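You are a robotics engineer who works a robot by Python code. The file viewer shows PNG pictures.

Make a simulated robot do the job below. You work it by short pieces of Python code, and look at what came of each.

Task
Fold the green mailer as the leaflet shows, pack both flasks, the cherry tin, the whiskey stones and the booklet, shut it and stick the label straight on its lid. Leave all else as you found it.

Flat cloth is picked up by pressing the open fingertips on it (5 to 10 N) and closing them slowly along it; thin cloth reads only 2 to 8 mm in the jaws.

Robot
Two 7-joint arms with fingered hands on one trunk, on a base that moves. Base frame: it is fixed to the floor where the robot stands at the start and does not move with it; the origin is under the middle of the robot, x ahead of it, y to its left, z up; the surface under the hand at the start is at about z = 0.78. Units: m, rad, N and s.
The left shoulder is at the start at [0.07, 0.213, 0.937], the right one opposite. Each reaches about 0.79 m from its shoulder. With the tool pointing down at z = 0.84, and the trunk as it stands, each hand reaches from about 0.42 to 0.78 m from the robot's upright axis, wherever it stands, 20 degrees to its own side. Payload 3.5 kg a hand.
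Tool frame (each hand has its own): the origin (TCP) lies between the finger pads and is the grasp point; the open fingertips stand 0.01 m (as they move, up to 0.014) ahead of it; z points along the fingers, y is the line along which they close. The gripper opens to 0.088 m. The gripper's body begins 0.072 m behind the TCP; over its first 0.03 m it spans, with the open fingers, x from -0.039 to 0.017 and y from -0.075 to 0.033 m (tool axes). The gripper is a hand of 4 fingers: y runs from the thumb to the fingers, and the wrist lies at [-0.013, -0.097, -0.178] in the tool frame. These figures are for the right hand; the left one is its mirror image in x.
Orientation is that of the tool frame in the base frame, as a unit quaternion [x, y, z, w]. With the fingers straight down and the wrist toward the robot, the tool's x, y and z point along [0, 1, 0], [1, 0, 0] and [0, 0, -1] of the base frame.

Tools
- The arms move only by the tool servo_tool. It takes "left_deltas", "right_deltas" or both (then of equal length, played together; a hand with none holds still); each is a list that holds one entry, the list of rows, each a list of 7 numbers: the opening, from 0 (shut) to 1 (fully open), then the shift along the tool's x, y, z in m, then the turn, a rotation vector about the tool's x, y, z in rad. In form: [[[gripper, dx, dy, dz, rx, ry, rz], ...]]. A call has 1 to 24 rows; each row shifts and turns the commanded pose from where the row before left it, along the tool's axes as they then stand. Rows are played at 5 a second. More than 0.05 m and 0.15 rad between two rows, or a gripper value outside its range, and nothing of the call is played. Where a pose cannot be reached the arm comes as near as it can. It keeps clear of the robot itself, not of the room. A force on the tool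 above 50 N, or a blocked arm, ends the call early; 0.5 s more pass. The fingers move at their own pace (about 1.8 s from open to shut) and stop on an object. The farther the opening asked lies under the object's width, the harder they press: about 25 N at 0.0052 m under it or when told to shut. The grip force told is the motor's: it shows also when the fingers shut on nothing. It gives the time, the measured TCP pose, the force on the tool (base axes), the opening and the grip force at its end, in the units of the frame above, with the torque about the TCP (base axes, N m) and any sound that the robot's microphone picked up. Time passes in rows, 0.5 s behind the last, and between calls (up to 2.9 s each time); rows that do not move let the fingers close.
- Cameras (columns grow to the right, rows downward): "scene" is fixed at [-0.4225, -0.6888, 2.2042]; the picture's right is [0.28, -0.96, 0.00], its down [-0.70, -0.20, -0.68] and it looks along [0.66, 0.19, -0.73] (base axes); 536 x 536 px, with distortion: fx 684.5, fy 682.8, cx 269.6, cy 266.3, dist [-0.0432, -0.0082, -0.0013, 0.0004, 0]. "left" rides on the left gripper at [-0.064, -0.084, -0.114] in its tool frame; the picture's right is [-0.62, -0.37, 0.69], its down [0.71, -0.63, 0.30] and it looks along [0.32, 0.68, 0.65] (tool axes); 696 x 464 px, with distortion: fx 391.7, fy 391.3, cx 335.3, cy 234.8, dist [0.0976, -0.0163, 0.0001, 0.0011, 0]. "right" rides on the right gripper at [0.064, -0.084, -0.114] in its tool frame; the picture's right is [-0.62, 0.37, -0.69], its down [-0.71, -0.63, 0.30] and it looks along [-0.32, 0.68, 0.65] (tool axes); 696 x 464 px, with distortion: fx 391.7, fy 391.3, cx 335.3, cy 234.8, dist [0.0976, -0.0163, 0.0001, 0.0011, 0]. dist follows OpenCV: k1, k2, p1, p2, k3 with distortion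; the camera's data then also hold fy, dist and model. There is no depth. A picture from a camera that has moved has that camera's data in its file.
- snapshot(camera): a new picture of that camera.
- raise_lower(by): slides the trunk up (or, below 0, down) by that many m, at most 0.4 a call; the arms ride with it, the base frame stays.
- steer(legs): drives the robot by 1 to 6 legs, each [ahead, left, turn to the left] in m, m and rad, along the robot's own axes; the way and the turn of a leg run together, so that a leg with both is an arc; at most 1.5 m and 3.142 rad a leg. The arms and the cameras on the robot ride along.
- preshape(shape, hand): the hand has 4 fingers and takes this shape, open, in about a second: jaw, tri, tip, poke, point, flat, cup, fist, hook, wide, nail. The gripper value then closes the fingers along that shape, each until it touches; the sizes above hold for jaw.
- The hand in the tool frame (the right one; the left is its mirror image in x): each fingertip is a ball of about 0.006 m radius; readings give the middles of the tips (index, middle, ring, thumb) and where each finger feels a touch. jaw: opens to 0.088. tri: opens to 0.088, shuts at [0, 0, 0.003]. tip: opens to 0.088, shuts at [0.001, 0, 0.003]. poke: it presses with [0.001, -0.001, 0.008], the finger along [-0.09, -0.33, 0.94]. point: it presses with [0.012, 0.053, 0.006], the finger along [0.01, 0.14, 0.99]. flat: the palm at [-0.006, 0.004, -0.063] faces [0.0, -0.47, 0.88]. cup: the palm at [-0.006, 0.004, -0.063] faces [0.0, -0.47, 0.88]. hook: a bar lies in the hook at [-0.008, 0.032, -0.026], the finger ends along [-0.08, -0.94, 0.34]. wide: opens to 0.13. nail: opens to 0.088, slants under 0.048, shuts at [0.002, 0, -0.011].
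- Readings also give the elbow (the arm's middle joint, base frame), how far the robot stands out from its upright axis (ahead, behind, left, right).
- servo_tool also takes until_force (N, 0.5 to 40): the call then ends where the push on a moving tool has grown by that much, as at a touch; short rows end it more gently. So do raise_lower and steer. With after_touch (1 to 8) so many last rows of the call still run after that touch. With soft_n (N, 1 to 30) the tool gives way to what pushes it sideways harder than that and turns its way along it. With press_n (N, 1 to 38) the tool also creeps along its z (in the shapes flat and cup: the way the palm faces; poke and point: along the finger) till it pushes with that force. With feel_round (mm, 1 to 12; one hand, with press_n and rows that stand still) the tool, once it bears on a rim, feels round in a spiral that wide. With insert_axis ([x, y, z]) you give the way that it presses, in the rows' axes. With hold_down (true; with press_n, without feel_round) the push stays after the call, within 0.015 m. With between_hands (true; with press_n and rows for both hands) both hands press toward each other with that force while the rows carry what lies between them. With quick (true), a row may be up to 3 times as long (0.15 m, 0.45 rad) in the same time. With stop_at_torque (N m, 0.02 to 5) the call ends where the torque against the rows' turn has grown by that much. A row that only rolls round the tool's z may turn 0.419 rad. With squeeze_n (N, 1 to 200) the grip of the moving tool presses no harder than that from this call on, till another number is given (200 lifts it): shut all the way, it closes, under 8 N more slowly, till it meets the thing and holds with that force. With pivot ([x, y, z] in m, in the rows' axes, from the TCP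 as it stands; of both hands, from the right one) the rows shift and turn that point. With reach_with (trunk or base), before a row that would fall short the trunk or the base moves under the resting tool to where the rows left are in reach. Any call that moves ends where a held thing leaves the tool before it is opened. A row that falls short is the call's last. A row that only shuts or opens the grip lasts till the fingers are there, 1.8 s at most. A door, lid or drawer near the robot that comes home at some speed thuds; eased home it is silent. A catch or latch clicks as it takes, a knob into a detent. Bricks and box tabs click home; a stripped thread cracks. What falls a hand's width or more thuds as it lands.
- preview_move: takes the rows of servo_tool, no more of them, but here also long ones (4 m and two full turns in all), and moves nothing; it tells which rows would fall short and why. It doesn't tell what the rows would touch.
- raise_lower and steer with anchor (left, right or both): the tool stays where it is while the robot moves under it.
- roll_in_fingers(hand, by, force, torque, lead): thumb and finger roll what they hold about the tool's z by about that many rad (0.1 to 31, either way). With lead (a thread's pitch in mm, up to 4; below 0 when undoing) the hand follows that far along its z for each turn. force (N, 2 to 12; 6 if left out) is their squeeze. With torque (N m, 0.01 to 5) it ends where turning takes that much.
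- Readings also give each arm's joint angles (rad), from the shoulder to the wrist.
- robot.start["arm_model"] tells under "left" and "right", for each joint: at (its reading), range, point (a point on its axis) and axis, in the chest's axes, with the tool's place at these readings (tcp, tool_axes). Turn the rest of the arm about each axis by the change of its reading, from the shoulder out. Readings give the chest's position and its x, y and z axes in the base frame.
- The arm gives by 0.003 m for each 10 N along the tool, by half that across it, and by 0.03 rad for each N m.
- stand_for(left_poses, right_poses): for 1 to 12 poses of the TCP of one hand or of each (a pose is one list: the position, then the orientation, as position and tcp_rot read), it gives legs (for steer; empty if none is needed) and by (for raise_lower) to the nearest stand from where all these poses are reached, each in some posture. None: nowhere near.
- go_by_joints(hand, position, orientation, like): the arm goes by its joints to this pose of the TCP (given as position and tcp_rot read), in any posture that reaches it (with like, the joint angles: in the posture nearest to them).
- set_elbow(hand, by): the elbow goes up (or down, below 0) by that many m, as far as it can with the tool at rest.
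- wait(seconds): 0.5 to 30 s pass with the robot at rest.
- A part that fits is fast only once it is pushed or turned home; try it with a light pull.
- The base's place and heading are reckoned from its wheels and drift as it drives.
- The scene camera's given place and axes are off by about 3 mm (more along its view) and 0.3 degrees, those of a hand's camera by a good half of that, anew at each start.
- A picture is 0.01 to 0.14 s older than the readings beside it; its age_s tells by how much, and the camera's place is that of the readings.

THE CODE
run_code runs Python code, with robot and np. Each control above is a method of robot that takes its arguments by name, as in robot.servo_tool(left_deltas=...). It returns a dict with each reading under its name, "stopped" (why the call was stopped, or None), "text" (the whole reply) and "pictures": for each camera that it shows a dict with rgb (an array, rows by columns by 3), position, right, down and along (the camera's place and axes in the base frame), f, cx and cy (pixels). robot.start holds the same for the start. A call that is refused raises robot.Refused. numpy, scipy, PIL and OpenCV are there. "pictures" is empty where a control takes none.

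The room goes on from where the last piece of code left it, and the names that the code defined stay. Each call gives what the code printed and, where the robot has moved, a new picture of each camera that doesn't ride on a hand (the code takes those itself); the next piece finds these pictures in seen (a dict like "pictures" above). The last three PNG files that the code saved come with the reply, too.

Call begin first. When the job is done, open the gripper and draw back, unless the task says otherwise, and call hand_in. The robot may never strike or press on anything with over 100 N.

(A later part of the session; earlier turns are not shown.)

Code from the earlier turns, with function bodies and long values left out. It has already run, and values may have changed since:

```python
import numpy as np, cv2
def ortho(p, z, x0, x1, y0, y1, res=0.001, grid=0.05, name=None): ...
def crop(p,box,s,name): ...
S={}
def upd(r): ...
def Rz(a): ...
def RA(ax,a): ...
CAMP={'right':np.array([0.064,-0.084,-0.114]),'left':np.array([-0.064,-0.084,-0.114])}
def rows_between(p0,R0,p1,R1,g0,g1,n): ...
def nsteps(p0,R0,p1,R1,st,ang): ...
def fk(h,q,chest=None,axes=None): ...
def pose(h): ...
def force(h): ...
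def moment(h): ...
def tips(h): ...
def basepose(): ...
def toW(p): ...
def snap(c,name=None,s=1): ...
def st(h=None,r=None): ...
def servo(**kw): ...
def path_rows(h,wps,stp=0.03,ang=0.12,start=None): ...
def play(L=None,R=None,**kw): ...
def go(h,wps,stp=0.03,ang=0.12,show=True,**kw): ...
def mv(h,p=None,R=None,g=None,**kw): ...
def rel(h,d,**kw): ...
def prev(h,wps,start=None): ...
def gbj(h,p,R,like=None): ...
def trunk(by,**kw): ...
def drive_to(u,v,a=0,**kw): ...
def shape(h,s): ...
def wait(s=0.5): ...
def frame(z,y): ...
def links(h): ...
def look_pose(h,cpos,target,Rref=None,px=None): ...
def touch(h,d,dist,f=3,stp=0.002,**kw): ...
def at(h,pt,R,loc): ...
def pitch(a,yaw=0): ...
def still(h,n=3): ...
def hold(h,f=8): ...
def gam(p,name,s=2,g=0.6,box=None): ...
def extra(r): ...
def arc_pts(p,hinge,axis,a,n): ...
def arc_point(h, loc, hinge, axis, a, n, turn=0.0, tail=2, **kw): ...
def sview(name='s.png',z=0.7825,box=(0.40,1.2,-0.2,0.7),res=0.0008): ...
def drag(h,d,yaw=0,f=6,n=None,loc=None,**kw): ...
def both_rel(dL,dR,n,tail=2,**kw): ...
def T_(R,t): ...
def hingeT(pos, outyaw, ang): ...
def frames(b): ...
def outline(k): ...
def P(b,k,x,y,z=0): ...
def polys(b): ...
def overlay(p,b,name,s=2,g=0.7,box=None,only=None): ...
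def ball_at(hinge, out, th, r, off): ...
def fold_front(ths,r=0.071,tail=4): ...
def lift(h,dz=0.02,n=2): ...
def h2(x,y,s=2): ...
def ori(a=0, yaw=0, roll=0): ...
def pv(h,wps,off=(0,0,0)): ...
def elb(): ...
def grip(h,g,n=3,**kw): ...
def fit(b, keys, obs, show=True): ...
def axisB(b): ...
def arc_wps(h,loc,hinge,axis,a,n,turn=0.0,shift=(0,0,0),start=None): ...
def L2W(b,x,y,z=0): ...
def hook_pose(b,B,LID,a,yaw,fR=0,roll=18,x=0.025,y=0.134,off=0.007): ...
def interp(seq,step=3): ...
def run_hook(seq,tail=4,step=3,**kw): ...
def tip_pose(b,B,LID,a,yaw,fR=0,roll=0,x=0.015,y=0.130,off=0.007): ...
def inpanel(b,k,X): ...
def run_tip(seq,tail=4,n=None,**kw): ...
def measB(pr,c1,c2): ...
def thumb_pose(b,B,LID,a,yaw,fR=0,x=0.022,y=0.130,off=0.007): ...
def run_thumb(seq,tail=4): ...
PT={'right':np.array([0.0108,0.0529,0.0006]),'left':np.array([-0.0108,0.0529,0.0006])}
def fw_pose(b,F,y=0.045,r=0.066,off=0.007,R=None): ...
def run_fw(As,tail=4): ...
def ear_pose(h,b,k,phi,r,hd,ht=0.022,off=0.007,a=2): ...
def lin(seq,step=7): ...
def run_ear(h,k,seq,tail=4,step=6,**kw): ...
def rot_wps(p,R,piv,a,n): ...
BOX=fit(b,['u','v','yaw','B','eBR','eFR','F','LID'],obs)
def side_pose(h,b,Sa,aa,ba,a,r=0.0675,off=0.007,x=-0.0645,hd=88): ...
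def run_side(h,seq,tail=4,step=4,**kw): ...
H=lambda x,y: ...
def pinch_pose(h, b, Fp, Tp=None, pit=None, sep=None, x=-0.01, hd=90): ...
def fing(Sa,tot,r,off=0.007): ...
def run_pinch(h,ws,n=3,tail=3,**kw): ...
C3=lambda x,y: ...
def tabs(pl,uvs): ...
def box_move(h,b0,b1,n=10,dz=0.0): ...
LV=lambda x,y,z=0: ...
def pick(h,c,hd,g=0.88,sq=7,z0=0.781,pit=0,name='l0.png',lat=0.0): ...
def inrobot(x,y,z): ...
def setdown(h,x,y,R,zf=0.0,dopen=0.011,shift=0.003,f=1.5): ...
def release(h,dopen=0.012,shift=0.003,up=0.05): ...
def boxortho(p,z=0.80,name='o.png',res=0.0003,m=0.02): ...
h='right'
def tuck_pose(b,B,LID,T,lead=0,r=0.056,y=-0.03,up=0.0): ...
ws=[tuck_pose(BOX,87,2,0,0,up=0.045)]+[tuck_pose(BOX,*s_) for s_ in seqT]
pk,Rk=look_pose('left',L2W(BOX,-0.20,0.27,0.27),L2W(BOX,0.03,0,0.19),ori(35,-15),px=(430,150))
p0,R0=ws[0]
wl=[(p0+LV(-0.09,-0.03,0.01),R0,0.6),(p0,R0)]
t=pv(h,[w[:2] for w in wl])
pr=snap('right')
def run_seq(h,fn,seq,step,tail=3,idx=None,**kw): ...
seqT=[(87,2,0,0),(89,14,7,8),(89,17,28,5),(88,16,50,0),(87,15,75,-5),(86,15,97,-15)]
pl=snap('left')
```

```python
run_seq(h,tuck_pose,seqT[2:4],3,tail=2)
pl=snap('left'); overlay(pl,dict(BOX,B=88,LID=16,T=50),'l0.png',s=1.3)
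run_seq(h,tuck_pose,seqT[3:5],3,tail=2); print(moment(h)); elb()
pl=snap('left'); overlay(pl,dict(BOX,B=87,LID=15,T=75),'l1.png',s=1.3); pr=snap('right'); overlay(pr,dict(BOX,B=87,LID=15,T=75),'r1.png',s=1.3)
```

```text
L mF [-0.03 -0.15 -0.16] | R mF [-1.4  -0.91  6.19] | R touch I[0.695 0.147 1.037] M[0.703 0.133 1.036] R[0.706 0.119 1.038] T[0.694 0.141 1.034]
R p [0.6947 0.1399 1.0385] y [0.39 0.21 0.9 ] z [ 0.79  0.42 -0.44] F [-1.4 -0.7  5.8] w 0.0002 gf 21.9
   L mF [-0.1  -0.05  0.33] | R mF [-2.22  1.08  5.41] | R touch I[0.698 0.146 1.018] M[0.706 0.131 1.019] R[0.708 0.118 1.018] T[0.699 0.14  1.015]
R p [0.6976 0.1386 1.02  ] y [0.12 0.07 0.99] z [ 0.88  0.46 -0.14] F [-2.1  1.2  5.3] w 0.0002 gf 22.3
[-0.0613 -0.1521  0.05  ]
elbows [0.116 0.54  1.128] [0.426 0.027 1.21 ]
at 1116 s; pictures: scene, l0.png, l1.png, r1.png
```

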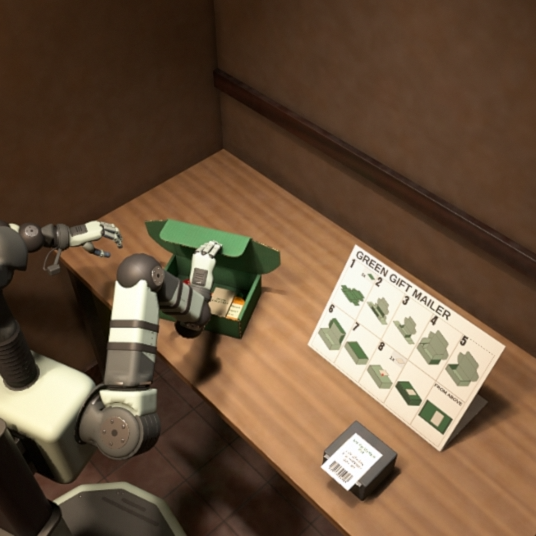

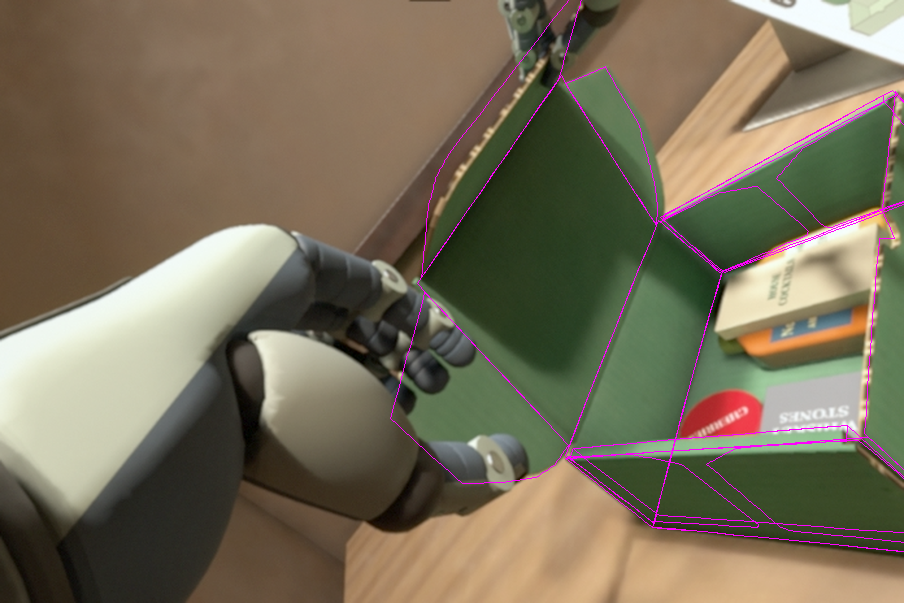

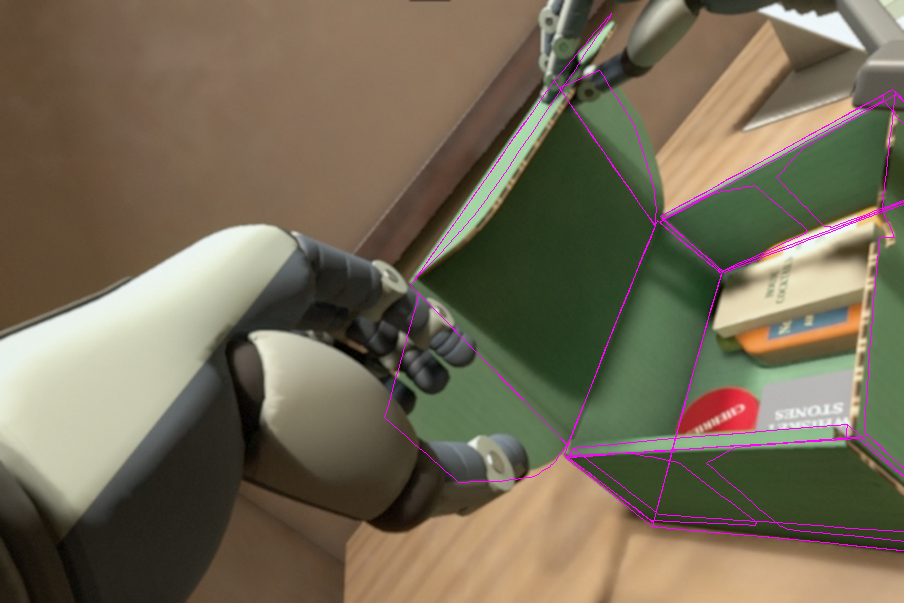

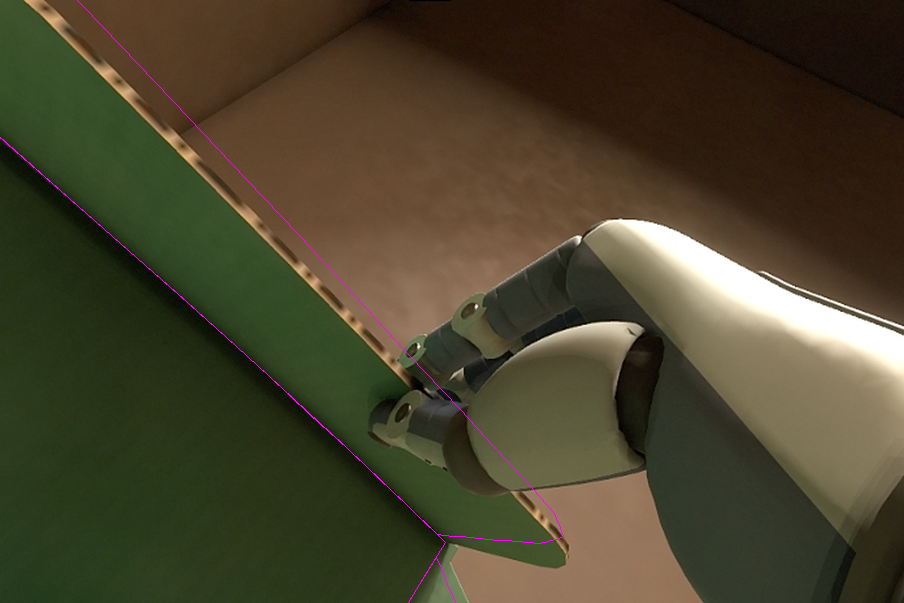

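```python
seqT2=[(87,15,75,-5),(88,17,94,-20)]
print(pv(h,[tuck_pose(BOX,*seqT2[1])]))
run_seq(h,tuck_pose,seqT2,3,tail=3); print(moment(h)); elb()
pl=snap('left'); overlay(pl,dict(BOX,B=88,LID=17,T=97),'l0.png',s=1.3)
run_seq(h,tuck_pose,[(88,17,94,-20),(87,10,75,-8),(86,5,60,0)],4,tail=3); print(moment(h))
grip(h,0.55,n=2)
p,R=pose(h); mv(h,p+R.apply([0,0,-0.05]),R,stp=0.012); elb()
pl=snap('left'); overlay(pl,dict(BOX,B=86,LID=5,T=60),'l1.png',s=1.3); pr=snap('right'); overlay(pr,dict(BOX,B=86,LID=5,T=60),'r1.png',s=1.3)
```

```text
every row is in reach
   L mF [ 0.19 -0.01  0.16] | R mF [-2.42 -0.8   9.83] | R touch I[0.691 0.144 1.   ] M[0.701 0.131 1.002] R[0.704 0.117 1.   ] T[0.687 0.134 0.994]
R p [0.6903 0.136  1.0003] y [ 0. -0.  1.] z [ 0.88  0.48 -0.  ] F [-1.7 -1.4  8.8] w 0.0002 gf 22.1
[ 0.0742 -0.3625 -0.07  ]
elbows [0.116 0.54  1.128] [0.452 0.016 1.181]
   L mF [-0.05 -0.47 -0.04] | R mF [-0.8  -0.76  1.68] | R touch I[0.735 0.165 1.041] M[0.741 0.152 1.042] R[0.746 0.138 1.042] T[0.735 0.159 1.039]
R p [0.7355 0.1585 1.0439] y [0.44 0.24 0.87] z [ 0.76  0.42 -0.5 ] F [-0.  -0.6  1.7] w 0.0002 gf 21.9
[-0.0572 -0.0801  0.01  ]
   L mF [ 0.01 -0.   -0.1 ] | R mF [-0.18 -0.11  0.51]
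R p [0.7373 0.1587 1.043 ] y [0.44 0.24 0.86] z [ 0.76  0.41 -0.5 ] F [-0.8 -0.1  0. ] w 0.0479 gf 0.1
R p [0.7001 0.1396 1.0664] y [0.44 0.24 0.86] z [ 0.76  0.41 -0.5 ] F [-0.6 -0.6 -1.3] w 0.0479 gf 0.0
elbows [0.115 0.541 1.128] [ 0.431 -0.163  1.275]
at 1125 s; pictures: scene, l0.png, l1.png, r1.png
```

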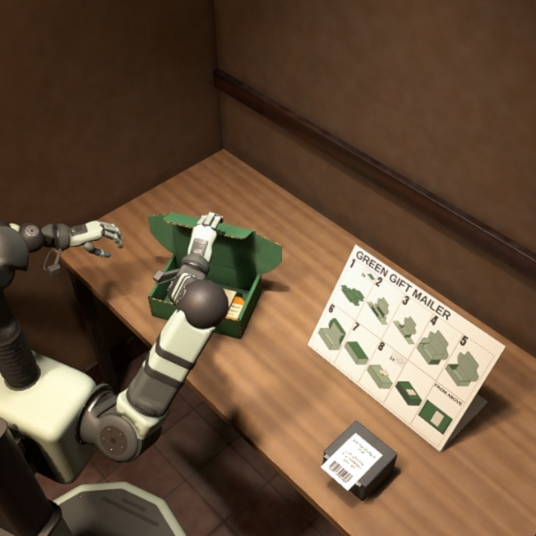

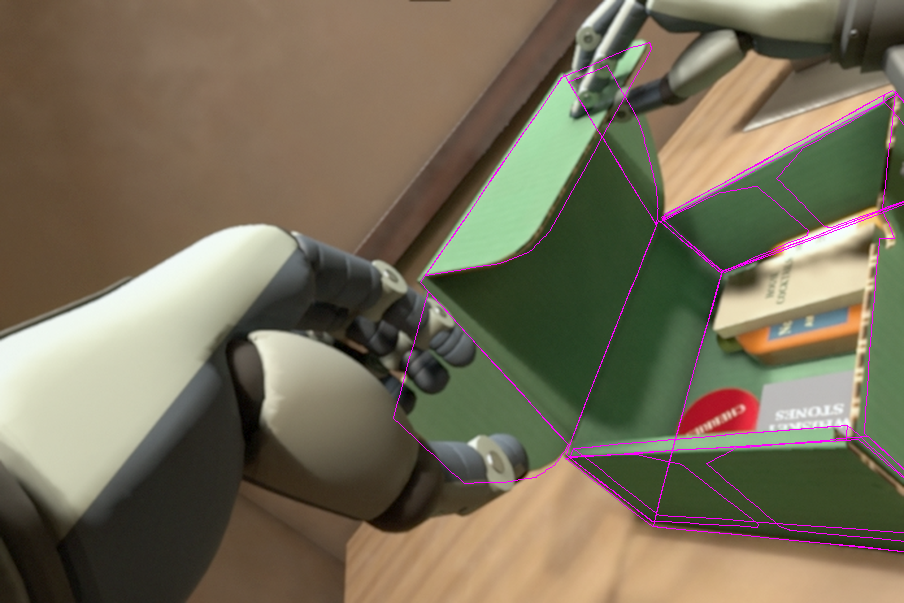

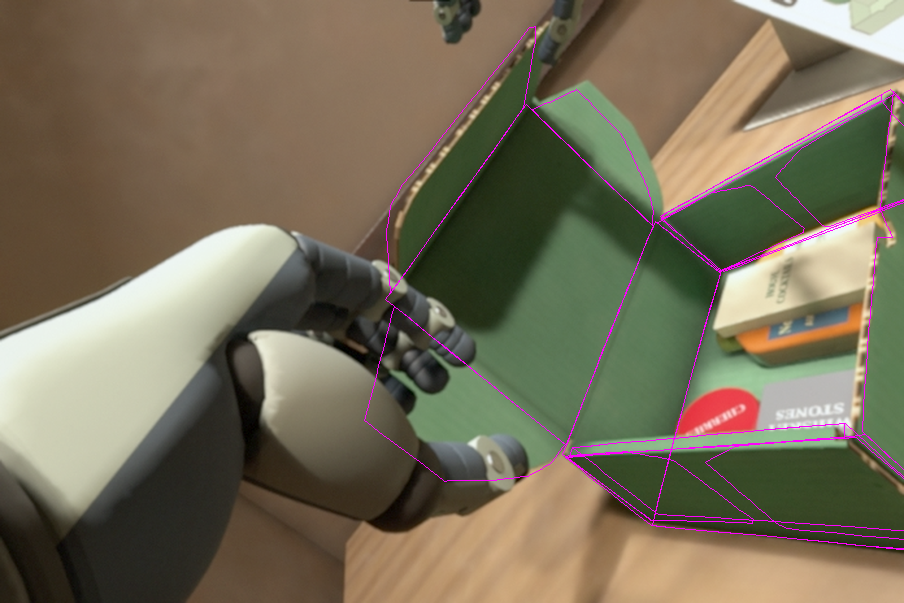

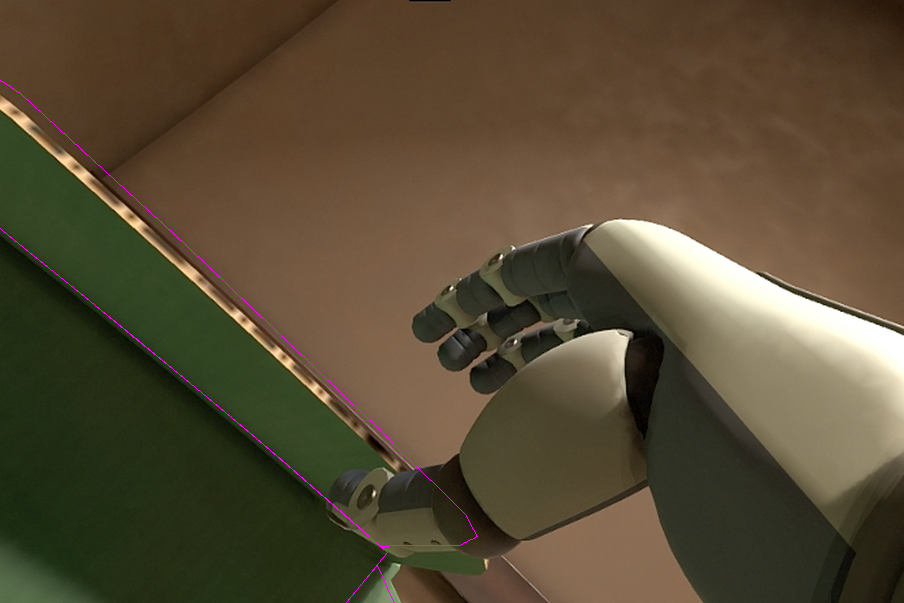

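```python
p,R=pose(h)
wl=[(p+LV(-0.05,-0.03,0.02),ori(45,35)),(np.array([0.60,-0.10,1.04]),ori(10,55))]
t=pv(h,wl); assert t.startswith('every'),t
go(h,wl); elb()
wl=[(np.array([0.47,0.33,1.02]),ori(10,0))]
t=pv('left',wl); print(t)
if t.startswith('every'): go('left',wl)
elb()
BOX.update(LID=6,T=59,B=86.5)
pl=snap('left'); overlay(pl,BOX,'l1.png',s=1.5); pr=snap('right'); overlay(pr,BOX,'r1.png',s=1.5)
```

```text
R p [ 0.597  -0.099   1.0407] y [0.56 0.81 0.18] z [ 0.1   0.15 -0.98] F [ 0.1 -0.1 -0.3] w 0.0477 gf 0.1
elbows [0.115 0.541 1.128] [ 0.373 -0.398  1.123]
every row is in reach
L p [0.4698 0.3301 1.0182] y [ 0.99 -0.    0.17] z [ 0.17  0.   -0.99] F [-0.2 -0.8 -0.2] w 0.0259 gf 0.0
elbows [0.125 0.495 1.223] [ 0.373 -0.398  1.123]
at 1129 s; pictures: scene, l1.png, r1.png
```

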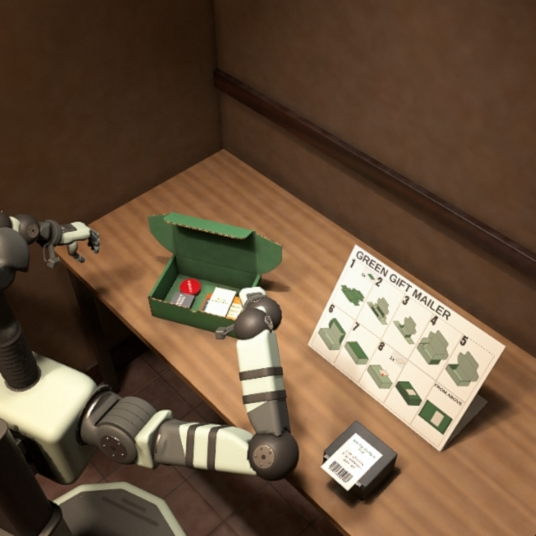

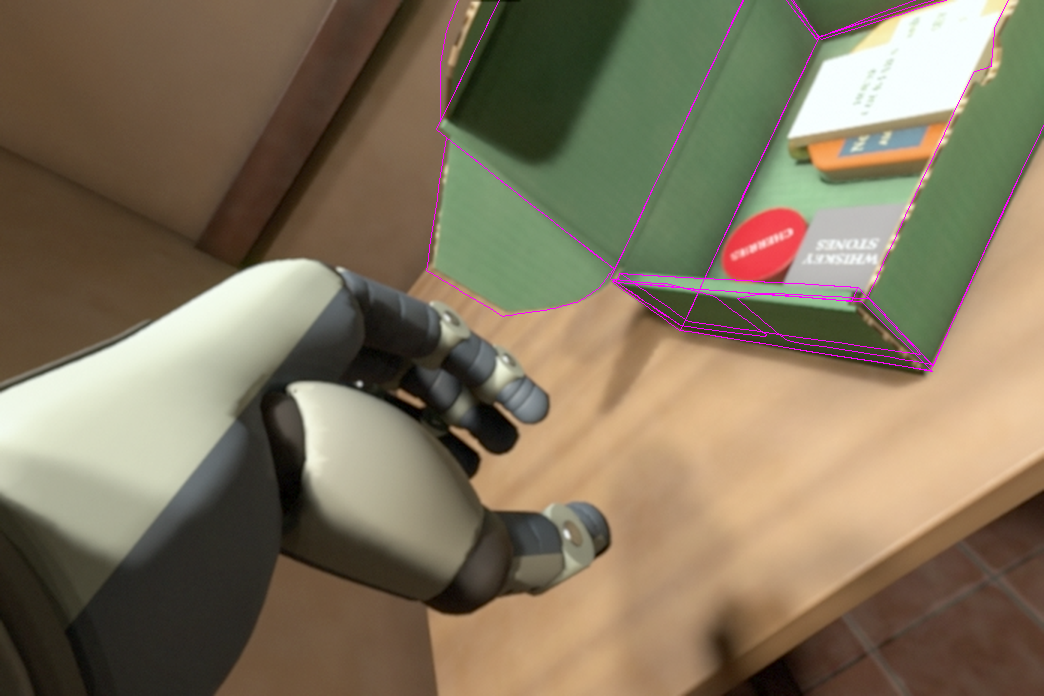

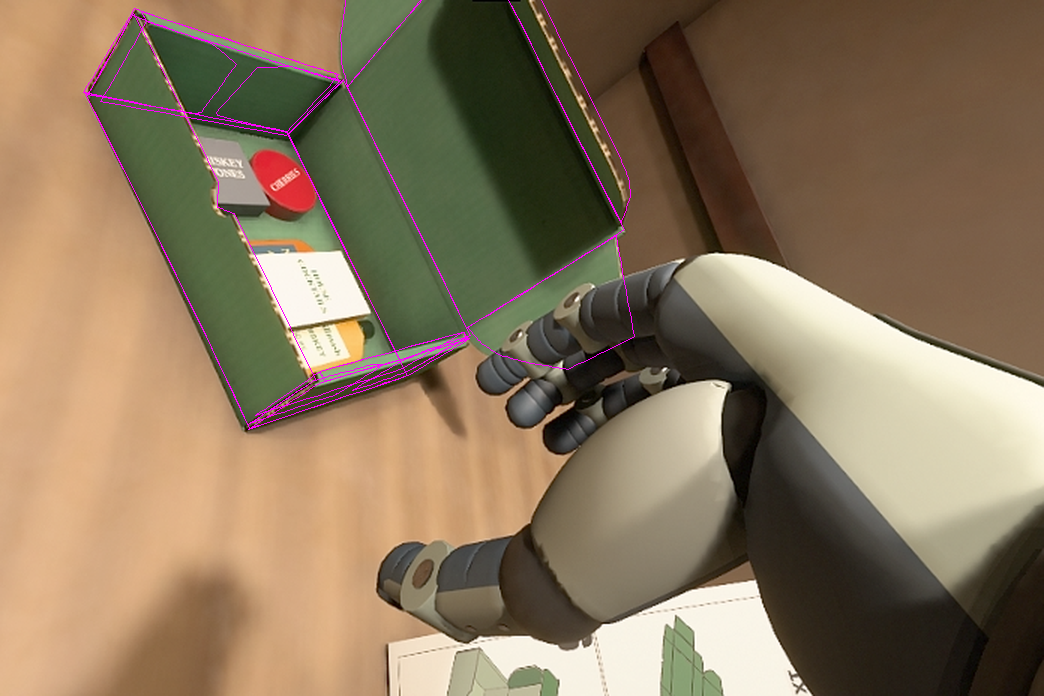

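```python
BOX.update(T=62)
drive_to(0.20,0.02,25); st(); elb()
def flap_pose(b,hh,phi,r,s,hd,pit,off=0.007):
    k='fR' if hh>0 else 'fL'; h_='right' if hh>0 else 'left'
    R=ori(pit,hh*hd+b['yaw']); return at(h_,P(dict(b,**{k:phi}),k,r,hh*s,-off),R,PT[h_]),R
def seqflap(hh): return [(hh,-20,0.058,0.08,90,-20),(hh,0,0.058,0.08,90,-20),(hh,45,0.060,0.08,86,-10),(hh,92,0.058,0.08,80,2)]
ws=[flap_pose(BOX,*s_) for s_ in seqflap(1)]
for w in ws: print(w[0],w[0]+w[1].apply([-0.013,-0.097,-0.178]),w[0]+w[1].apply(CAMP['right']))
pre=[(ws[0][0]+LV(-0.10,-0.04,0.02),ws[0][1]),(ws[0][0]+LV(0,-0.04,0.0),ws[0][1])]
for w in pre: print('pre',w[0],w[0]+w[1].apply([-0.013,-0.097,-0.178]),w[0]+w[1].apply(CAMP['right']))
print(pv('right',pre+ws))
Rh=ori(0,BOX['yaw']); ph=L2W(BOX,-0.005,0.02,0.016)
print(pv('left',[(ph+LV(-0.03,0,0.11),Rh),(ph,Rh)]))
pl=snap('left'); overlay(pl,BOX,'l1.png',s=1.3); pr=snap('right'); overlay(pr,BOX,'r1.png',s=1.3)
```

```text
base [ 0.2036  0.0201 25.2288]
L p [0.5478 0.3491 1.0181] y [0.98 0.08 0.17] z [ 0.17  0.02 -0.99] F [-0.3 -0.2  0.1] w 0.0259 gf 0.0
R p [ 0.7128 -0.0678  1.0404] y [0.49 0.86 0.17] z [ 0.08  0.15 -0.99] F [-0.1 -0.4 -0.1] w 0.0477 gf 0.1
elbows [0.187 0.483 1.223] [ 0.514 -0.383  1.123]
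[0.8979 0.0343 0.9606] [0.9238 0.0139 1.161 ] [ 0.8606 -0.0313  1.0964]
[0.8837 0.0199 0.9597] [ 0.9095 -0.0005  1.1602] [ 0.8464 -0.0457  1.0956]
[0.8378 0.0036 0.9489] [ 0.8763 -0.0498  1.1411] [ 0.8055 -0.0801  1.0758]
[0.795  0.0272 0.937 ] [ 0.8399 -0.0666  1.1115] [ 0.7621 -0.0764  1.048 ]
pre [ 0.829  -0.0484  0.9806] [ 0.8548 -0.0689  1.181 ] [ 0.7917 -0.114   1.1164]
pre [ 0.917  -0.0009  0.9606] [ 0.9428 -0.0213  1.161 ] [ 0.8796 -0.0664  1.0964]
right hand would fall short: row 2, 3 (row 2: the arm is stretched; short by 0.016 m and 0.0 rad; another posture of the arm reaches the last pose; with reach_with the robot looks for a place from which the rows are in reach)
every row is in reach
at 1131 s; pictures: scene, l1.png, r1.png
```

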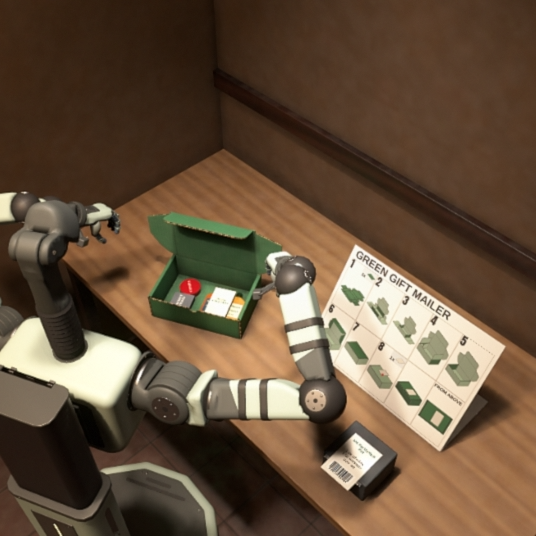

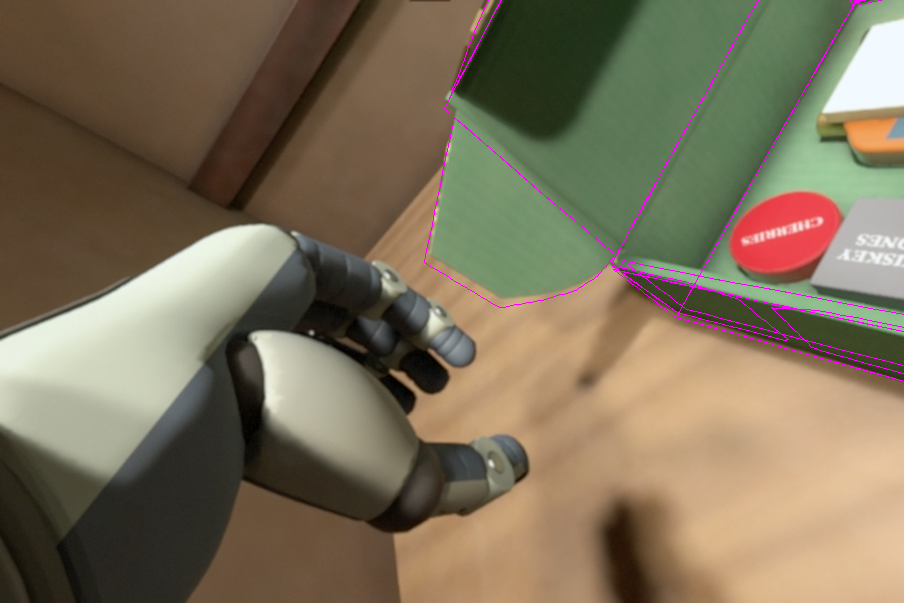

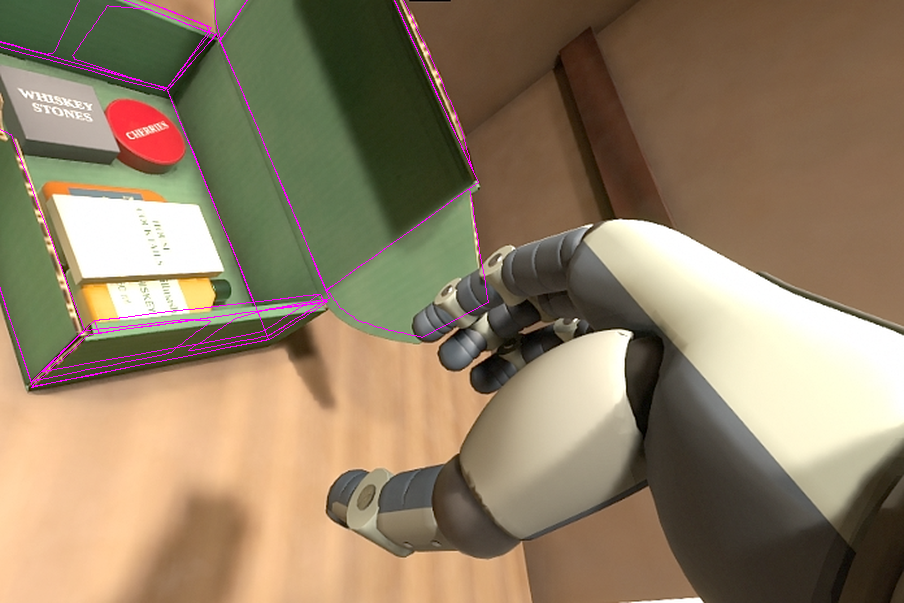

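```python
r=robot.steer(legs=[[0.035,0,0]],anchor='both'); upd(r); extra(r); print(basepose())
print(pv('right',pre+ws))
shape('left','tip'); print(S['left_fingertips'])
wl=[(ph+LV(-0.04,0.03,0.14),Rh,0.8),(ph+LV(-0.005,0,0.10),Rh)]
t=pv('left',[w[:2] for w in wl]+[(ph,Rh)]); print(t); assert t.startswith('every')
go('left',wl); r=mv('left',ph+[0,0,0.03],Rh,stp=0.01,until_force=2); elb()
print([np.round(inpanel(BOX,'base',t),3) for t in tips('left')])
pl=snap('left'); overlay(pl,BOX,'l1.png',s=1.3); pr=snap('right'); overlay(pr,BOX,'r1.png',s=1.3)
```

```text
[ 0.2396  0.0312 25.0569]
every row is in reach
[[0.0001, 0.0482, 0.0017], [0.0081, -0.0015, -0.0355], [0.0205, -0.0058, -0.0425], [0.0003, -0.0465, 0.0016]]
every row is in reach
L p [0.6695 0.181  0.8973] y [0.88 0.48 0.  ] z [ 0.  0. -1.] F [0.5 0.5 0.5] w 0.0668 gf 0.1
L p [0.6736 0.185  0.8289] y [0.88 0.47 0.  ] z [ 0.  0. -1.] F [-0.   0.4 -0.1] w 0.0668 gf 0.0
elbows [0.458 0.285 1.21 ] [ 0.539 -0.381  1.102]
[array([0.037, 0.021, 0.044]), array([-0.008,  0.029,  0.086]), array([-0.011,  0.041,  0.094]), array([-0.047,  0.022,  0.045])]
at 1140 s; pictures: scene, l1.png, r1.png
```

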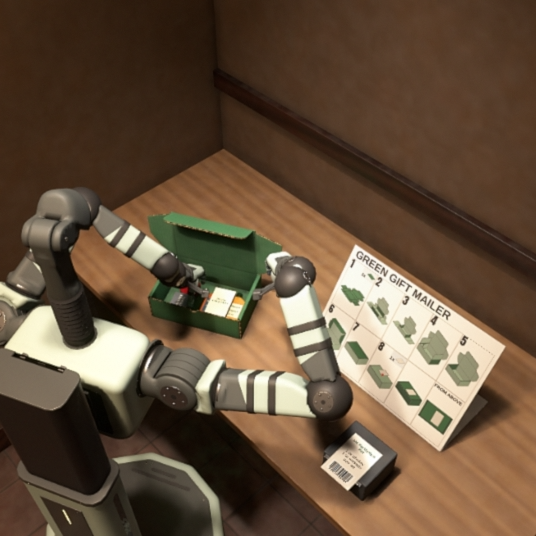

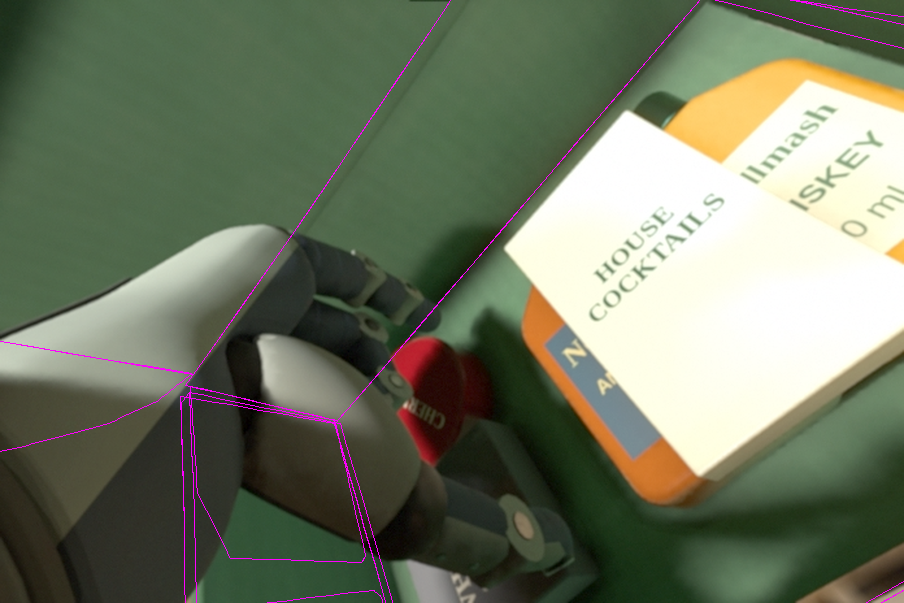

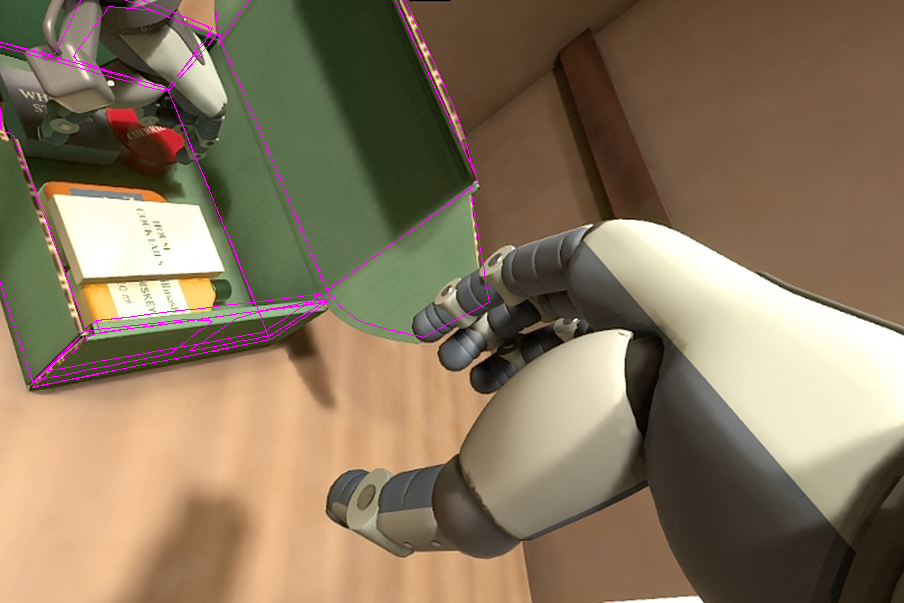

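```python
r=mv('left',L2W(BOX,-0.005,0.0185,0.018),Rh,stp=0.004,until_force=2)
if not r['stopped']: touch('left',[0,0,-1],0.016,2,0.001)
print([np.round(inpanel(BOX,'base',t),3) for t in tips('left')])
assert inpanel(BOX,'base',pose('left')[0])[2]<0.013
hold('left',15)
h='right'; shape(h,'point')
t=pv(h,pre+ws); assert t.startswith('every'),t
go(h,pre[:1]); print(links(h)[-3:]); elb()
pr=snap('right'); overlay(pr,BOX,'r0.png',s=1.3)
go(h,pre[1:],stp=0.015); print(links(h)[-3:]); elb()
go(h,ws[:1],stp=0.01); 
pr=snap('right'); overlay(pr,BOX,'r1.png',s=1.3)
```

```text
L p [0.6764 0.1817 0.799 ] y [0.88 0.48 0.  ] z [ 0.  0. -1.] F [0.2 0.2 0.3] w 0.0668 gf 0.1
  STOPPED: stopped in row 12 (left hand): the force on the tool changed by as much as was asked; the commanded pose now lies on the
L p [0.6773 0.1815 0.7924] y [0.88 0.48 0.  ] z [ 0.  0. -1.] F [ 0.4 -0.3 -0.1] w 0.0669 gf 0.1
[array([0.038, 0.017, 0.008]), array([-0.007,  0.024,  0.05 ]), array([-0.01 ,  0.036,  0.058]), array([-0.045,  0.016,  0.008])]
   L mF [-0.95 -0.38 14.41] | L touch I[0.718 0.202 0.783] T[0.638 0.159 0.782] | R mF [ 0.2   0.11 -0.3 ]
L p [0.6786 0.183  0.7918] y [0.88 0.48 0.01] z [ 0.01  0.   -1.  ] F [-1.3 -0.4 14.7] w 0.0725 gf 6.8
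   L touch I[0.719 0.202 0.783] T[0.639 0.159 0.783]
   L touch I[0.718 0.202 0.784] T[0.639 0.159 0.782]
R p [ 0.8287 -0.0491  0.9794] y [-0.45  0.83 -0.34] z [ 0.16 -0.3  -0.94] F [-0.1  0.8 -0.1] w 0.0809 gf 0.1
[[ 0.803  -0.0465  1.229 ]
 [ 0.8518 -0.0708  1.1814]
 [ 0.8441 -0.0564  1.1289]]
elbows [0.475 0.273 1.184] [ 0.619 -0.173  1.232]
   L touch I[0.716 0.201 0.783] T[0.639 0.16  0.783]
R p [ 0.9188 -0.0004  0.9611] y [-0.44  0.83 -0.34] z [ 0.16 -0.3  -0.94] F [-0.3 -0.1 -0.9] w 0.0809 gf 0.0
[[ 0.8748 -0.0003  1.1752]
 [ 0.9426 -0.0221  1.1629]
 [ 0.9351 -0.0079  1.1103]]
elbows [0.475 0.273 1.184] [ 0.662 -0.066  1.149]
   L touch I[0.718 0.201 0.782] T[0.641 0.16  0.782]
R p [0.897  0.0341 0.9615] y [-0.45  0.82 -0.34] z [ 0.16 -0.3  -0.94] F [-0.1 -0.5 -0.3] w 0.0809 gf 0.0
at 1155 s; pictures: scene, r0.png, r1.png
```

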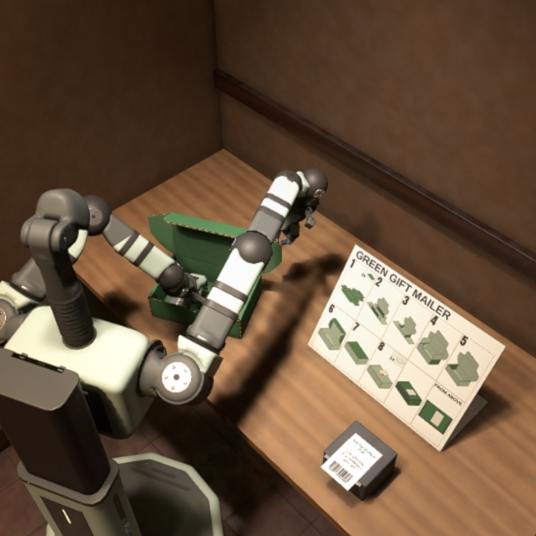

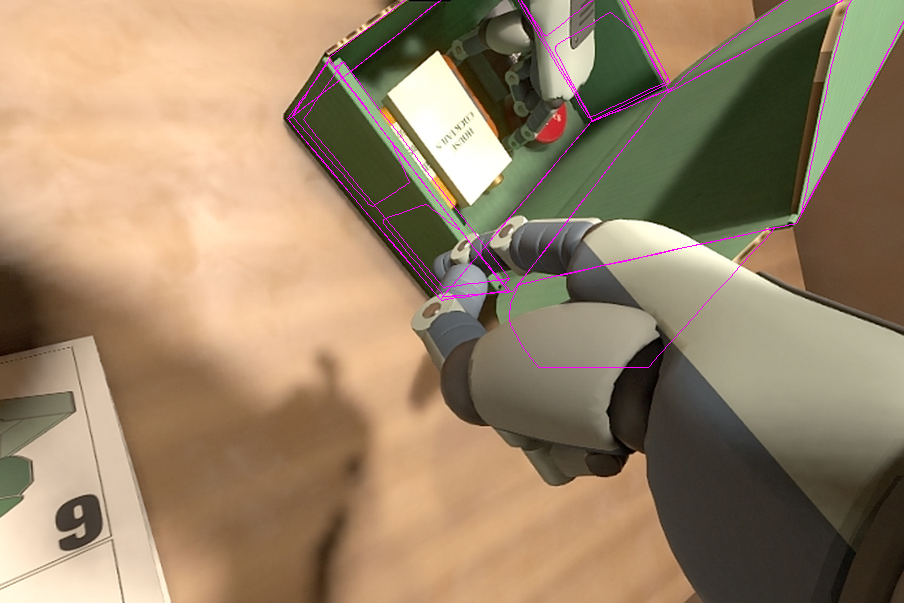

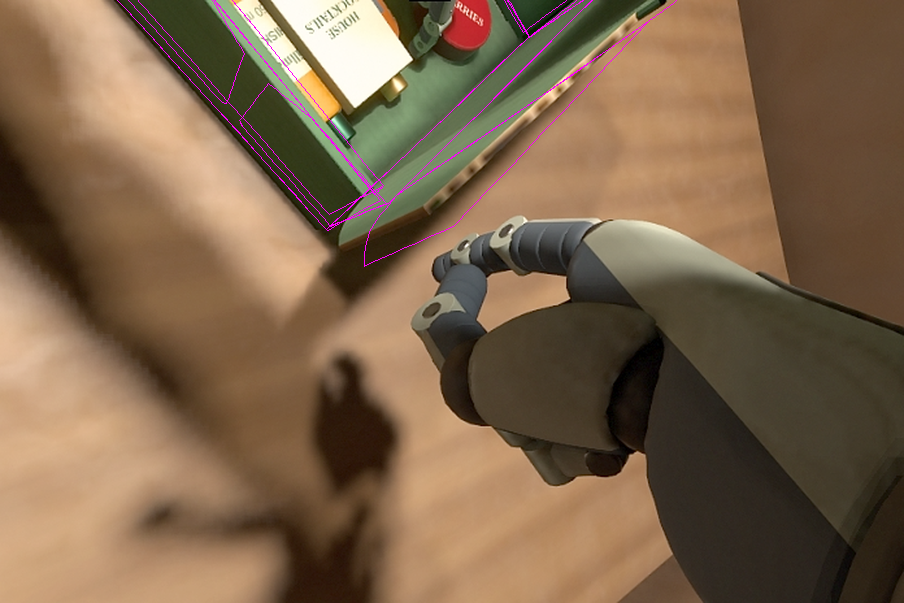

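```python
import inspect
p=snap('scene'); overlay(p,BOX,'ov.png',2)
pr=snap('right','r.png'); pl=snap('left','l.png')
st('left'); st('right')
```

```text
L p [0.6789 0.1832 0.7922] y [0.88 0.48 0.01] z [ 0.01 -0.   -1.  ] F [-1.3  0.  15.5] w 0.0718 gf 7.1
R p [0.897  0.0341 0.9615] y [-0.45  0.82 -0.34] z [ 0.16 -0.3  -0.94] F [-0.1 -0.5 -0.3] w 0.0809 gf 0.0
at 1155 s; pictures: ov.png, r.png, l.png
```

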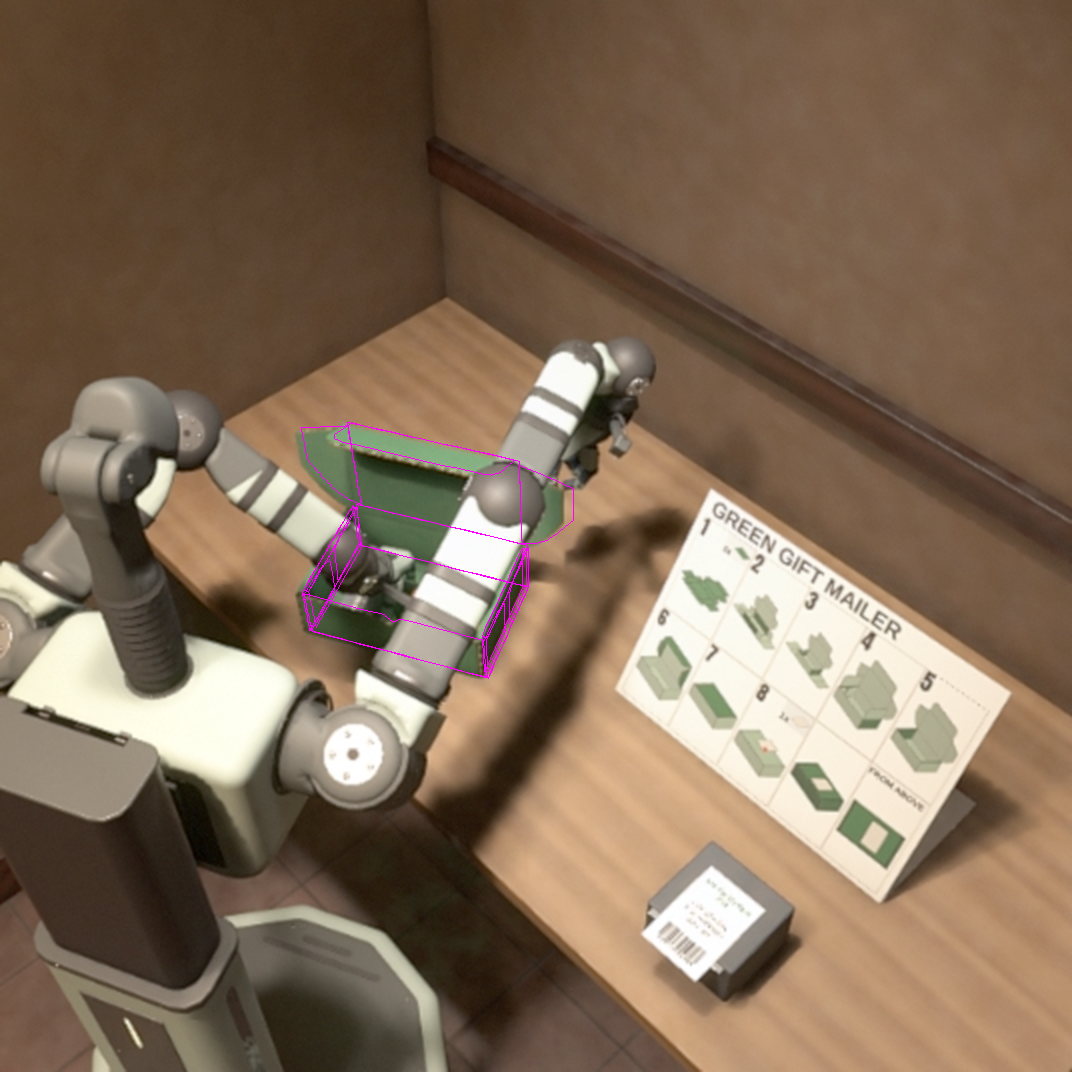

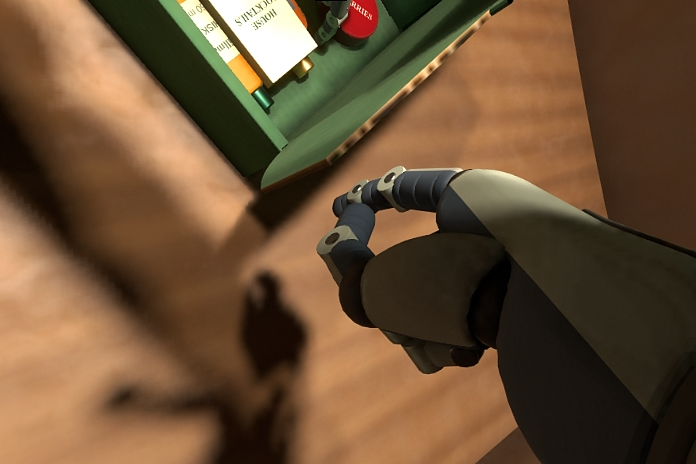

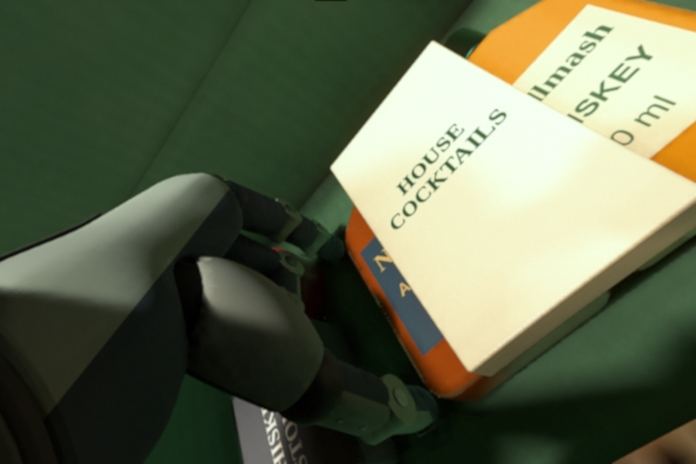

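```python
sq=seqflap(1)
r=run_seq('right',flap_pose,sq[:3],5)
st('left')
pr=snap('right','r.png'); overlay(pr,dict(BOX,fR=45),'r.png',1.5)
p=snap('scene'); overlay(p,dict(BOX,fR=45),'ov.png',2)
```

```text
L mF [-1.49 -0.21 15.34] | L touch I[0.717 0.201 0.782] T[0.641 0.159 0.783] | R mF [ 2.81 -1.34 -0.16] | R touch I[0.801 0.046 0.933]
R p [0.8382 0.0023 0.9479] y [-0.4   0.9  -0.19] z [ 0.07 -0.17 -0.98] F [ 2.5 -1.5  0.4] w 0.0809 gf 0.0
L p [0.679  0.183  0.7922] y [0.88 0.48 0.01] z [ 0.01 -0.   -1.  ] F [-0.5 -0.9 15.5] w 0.072 gf 7.2
at 1159 s; pictures: scene, r.png, ov.png
```

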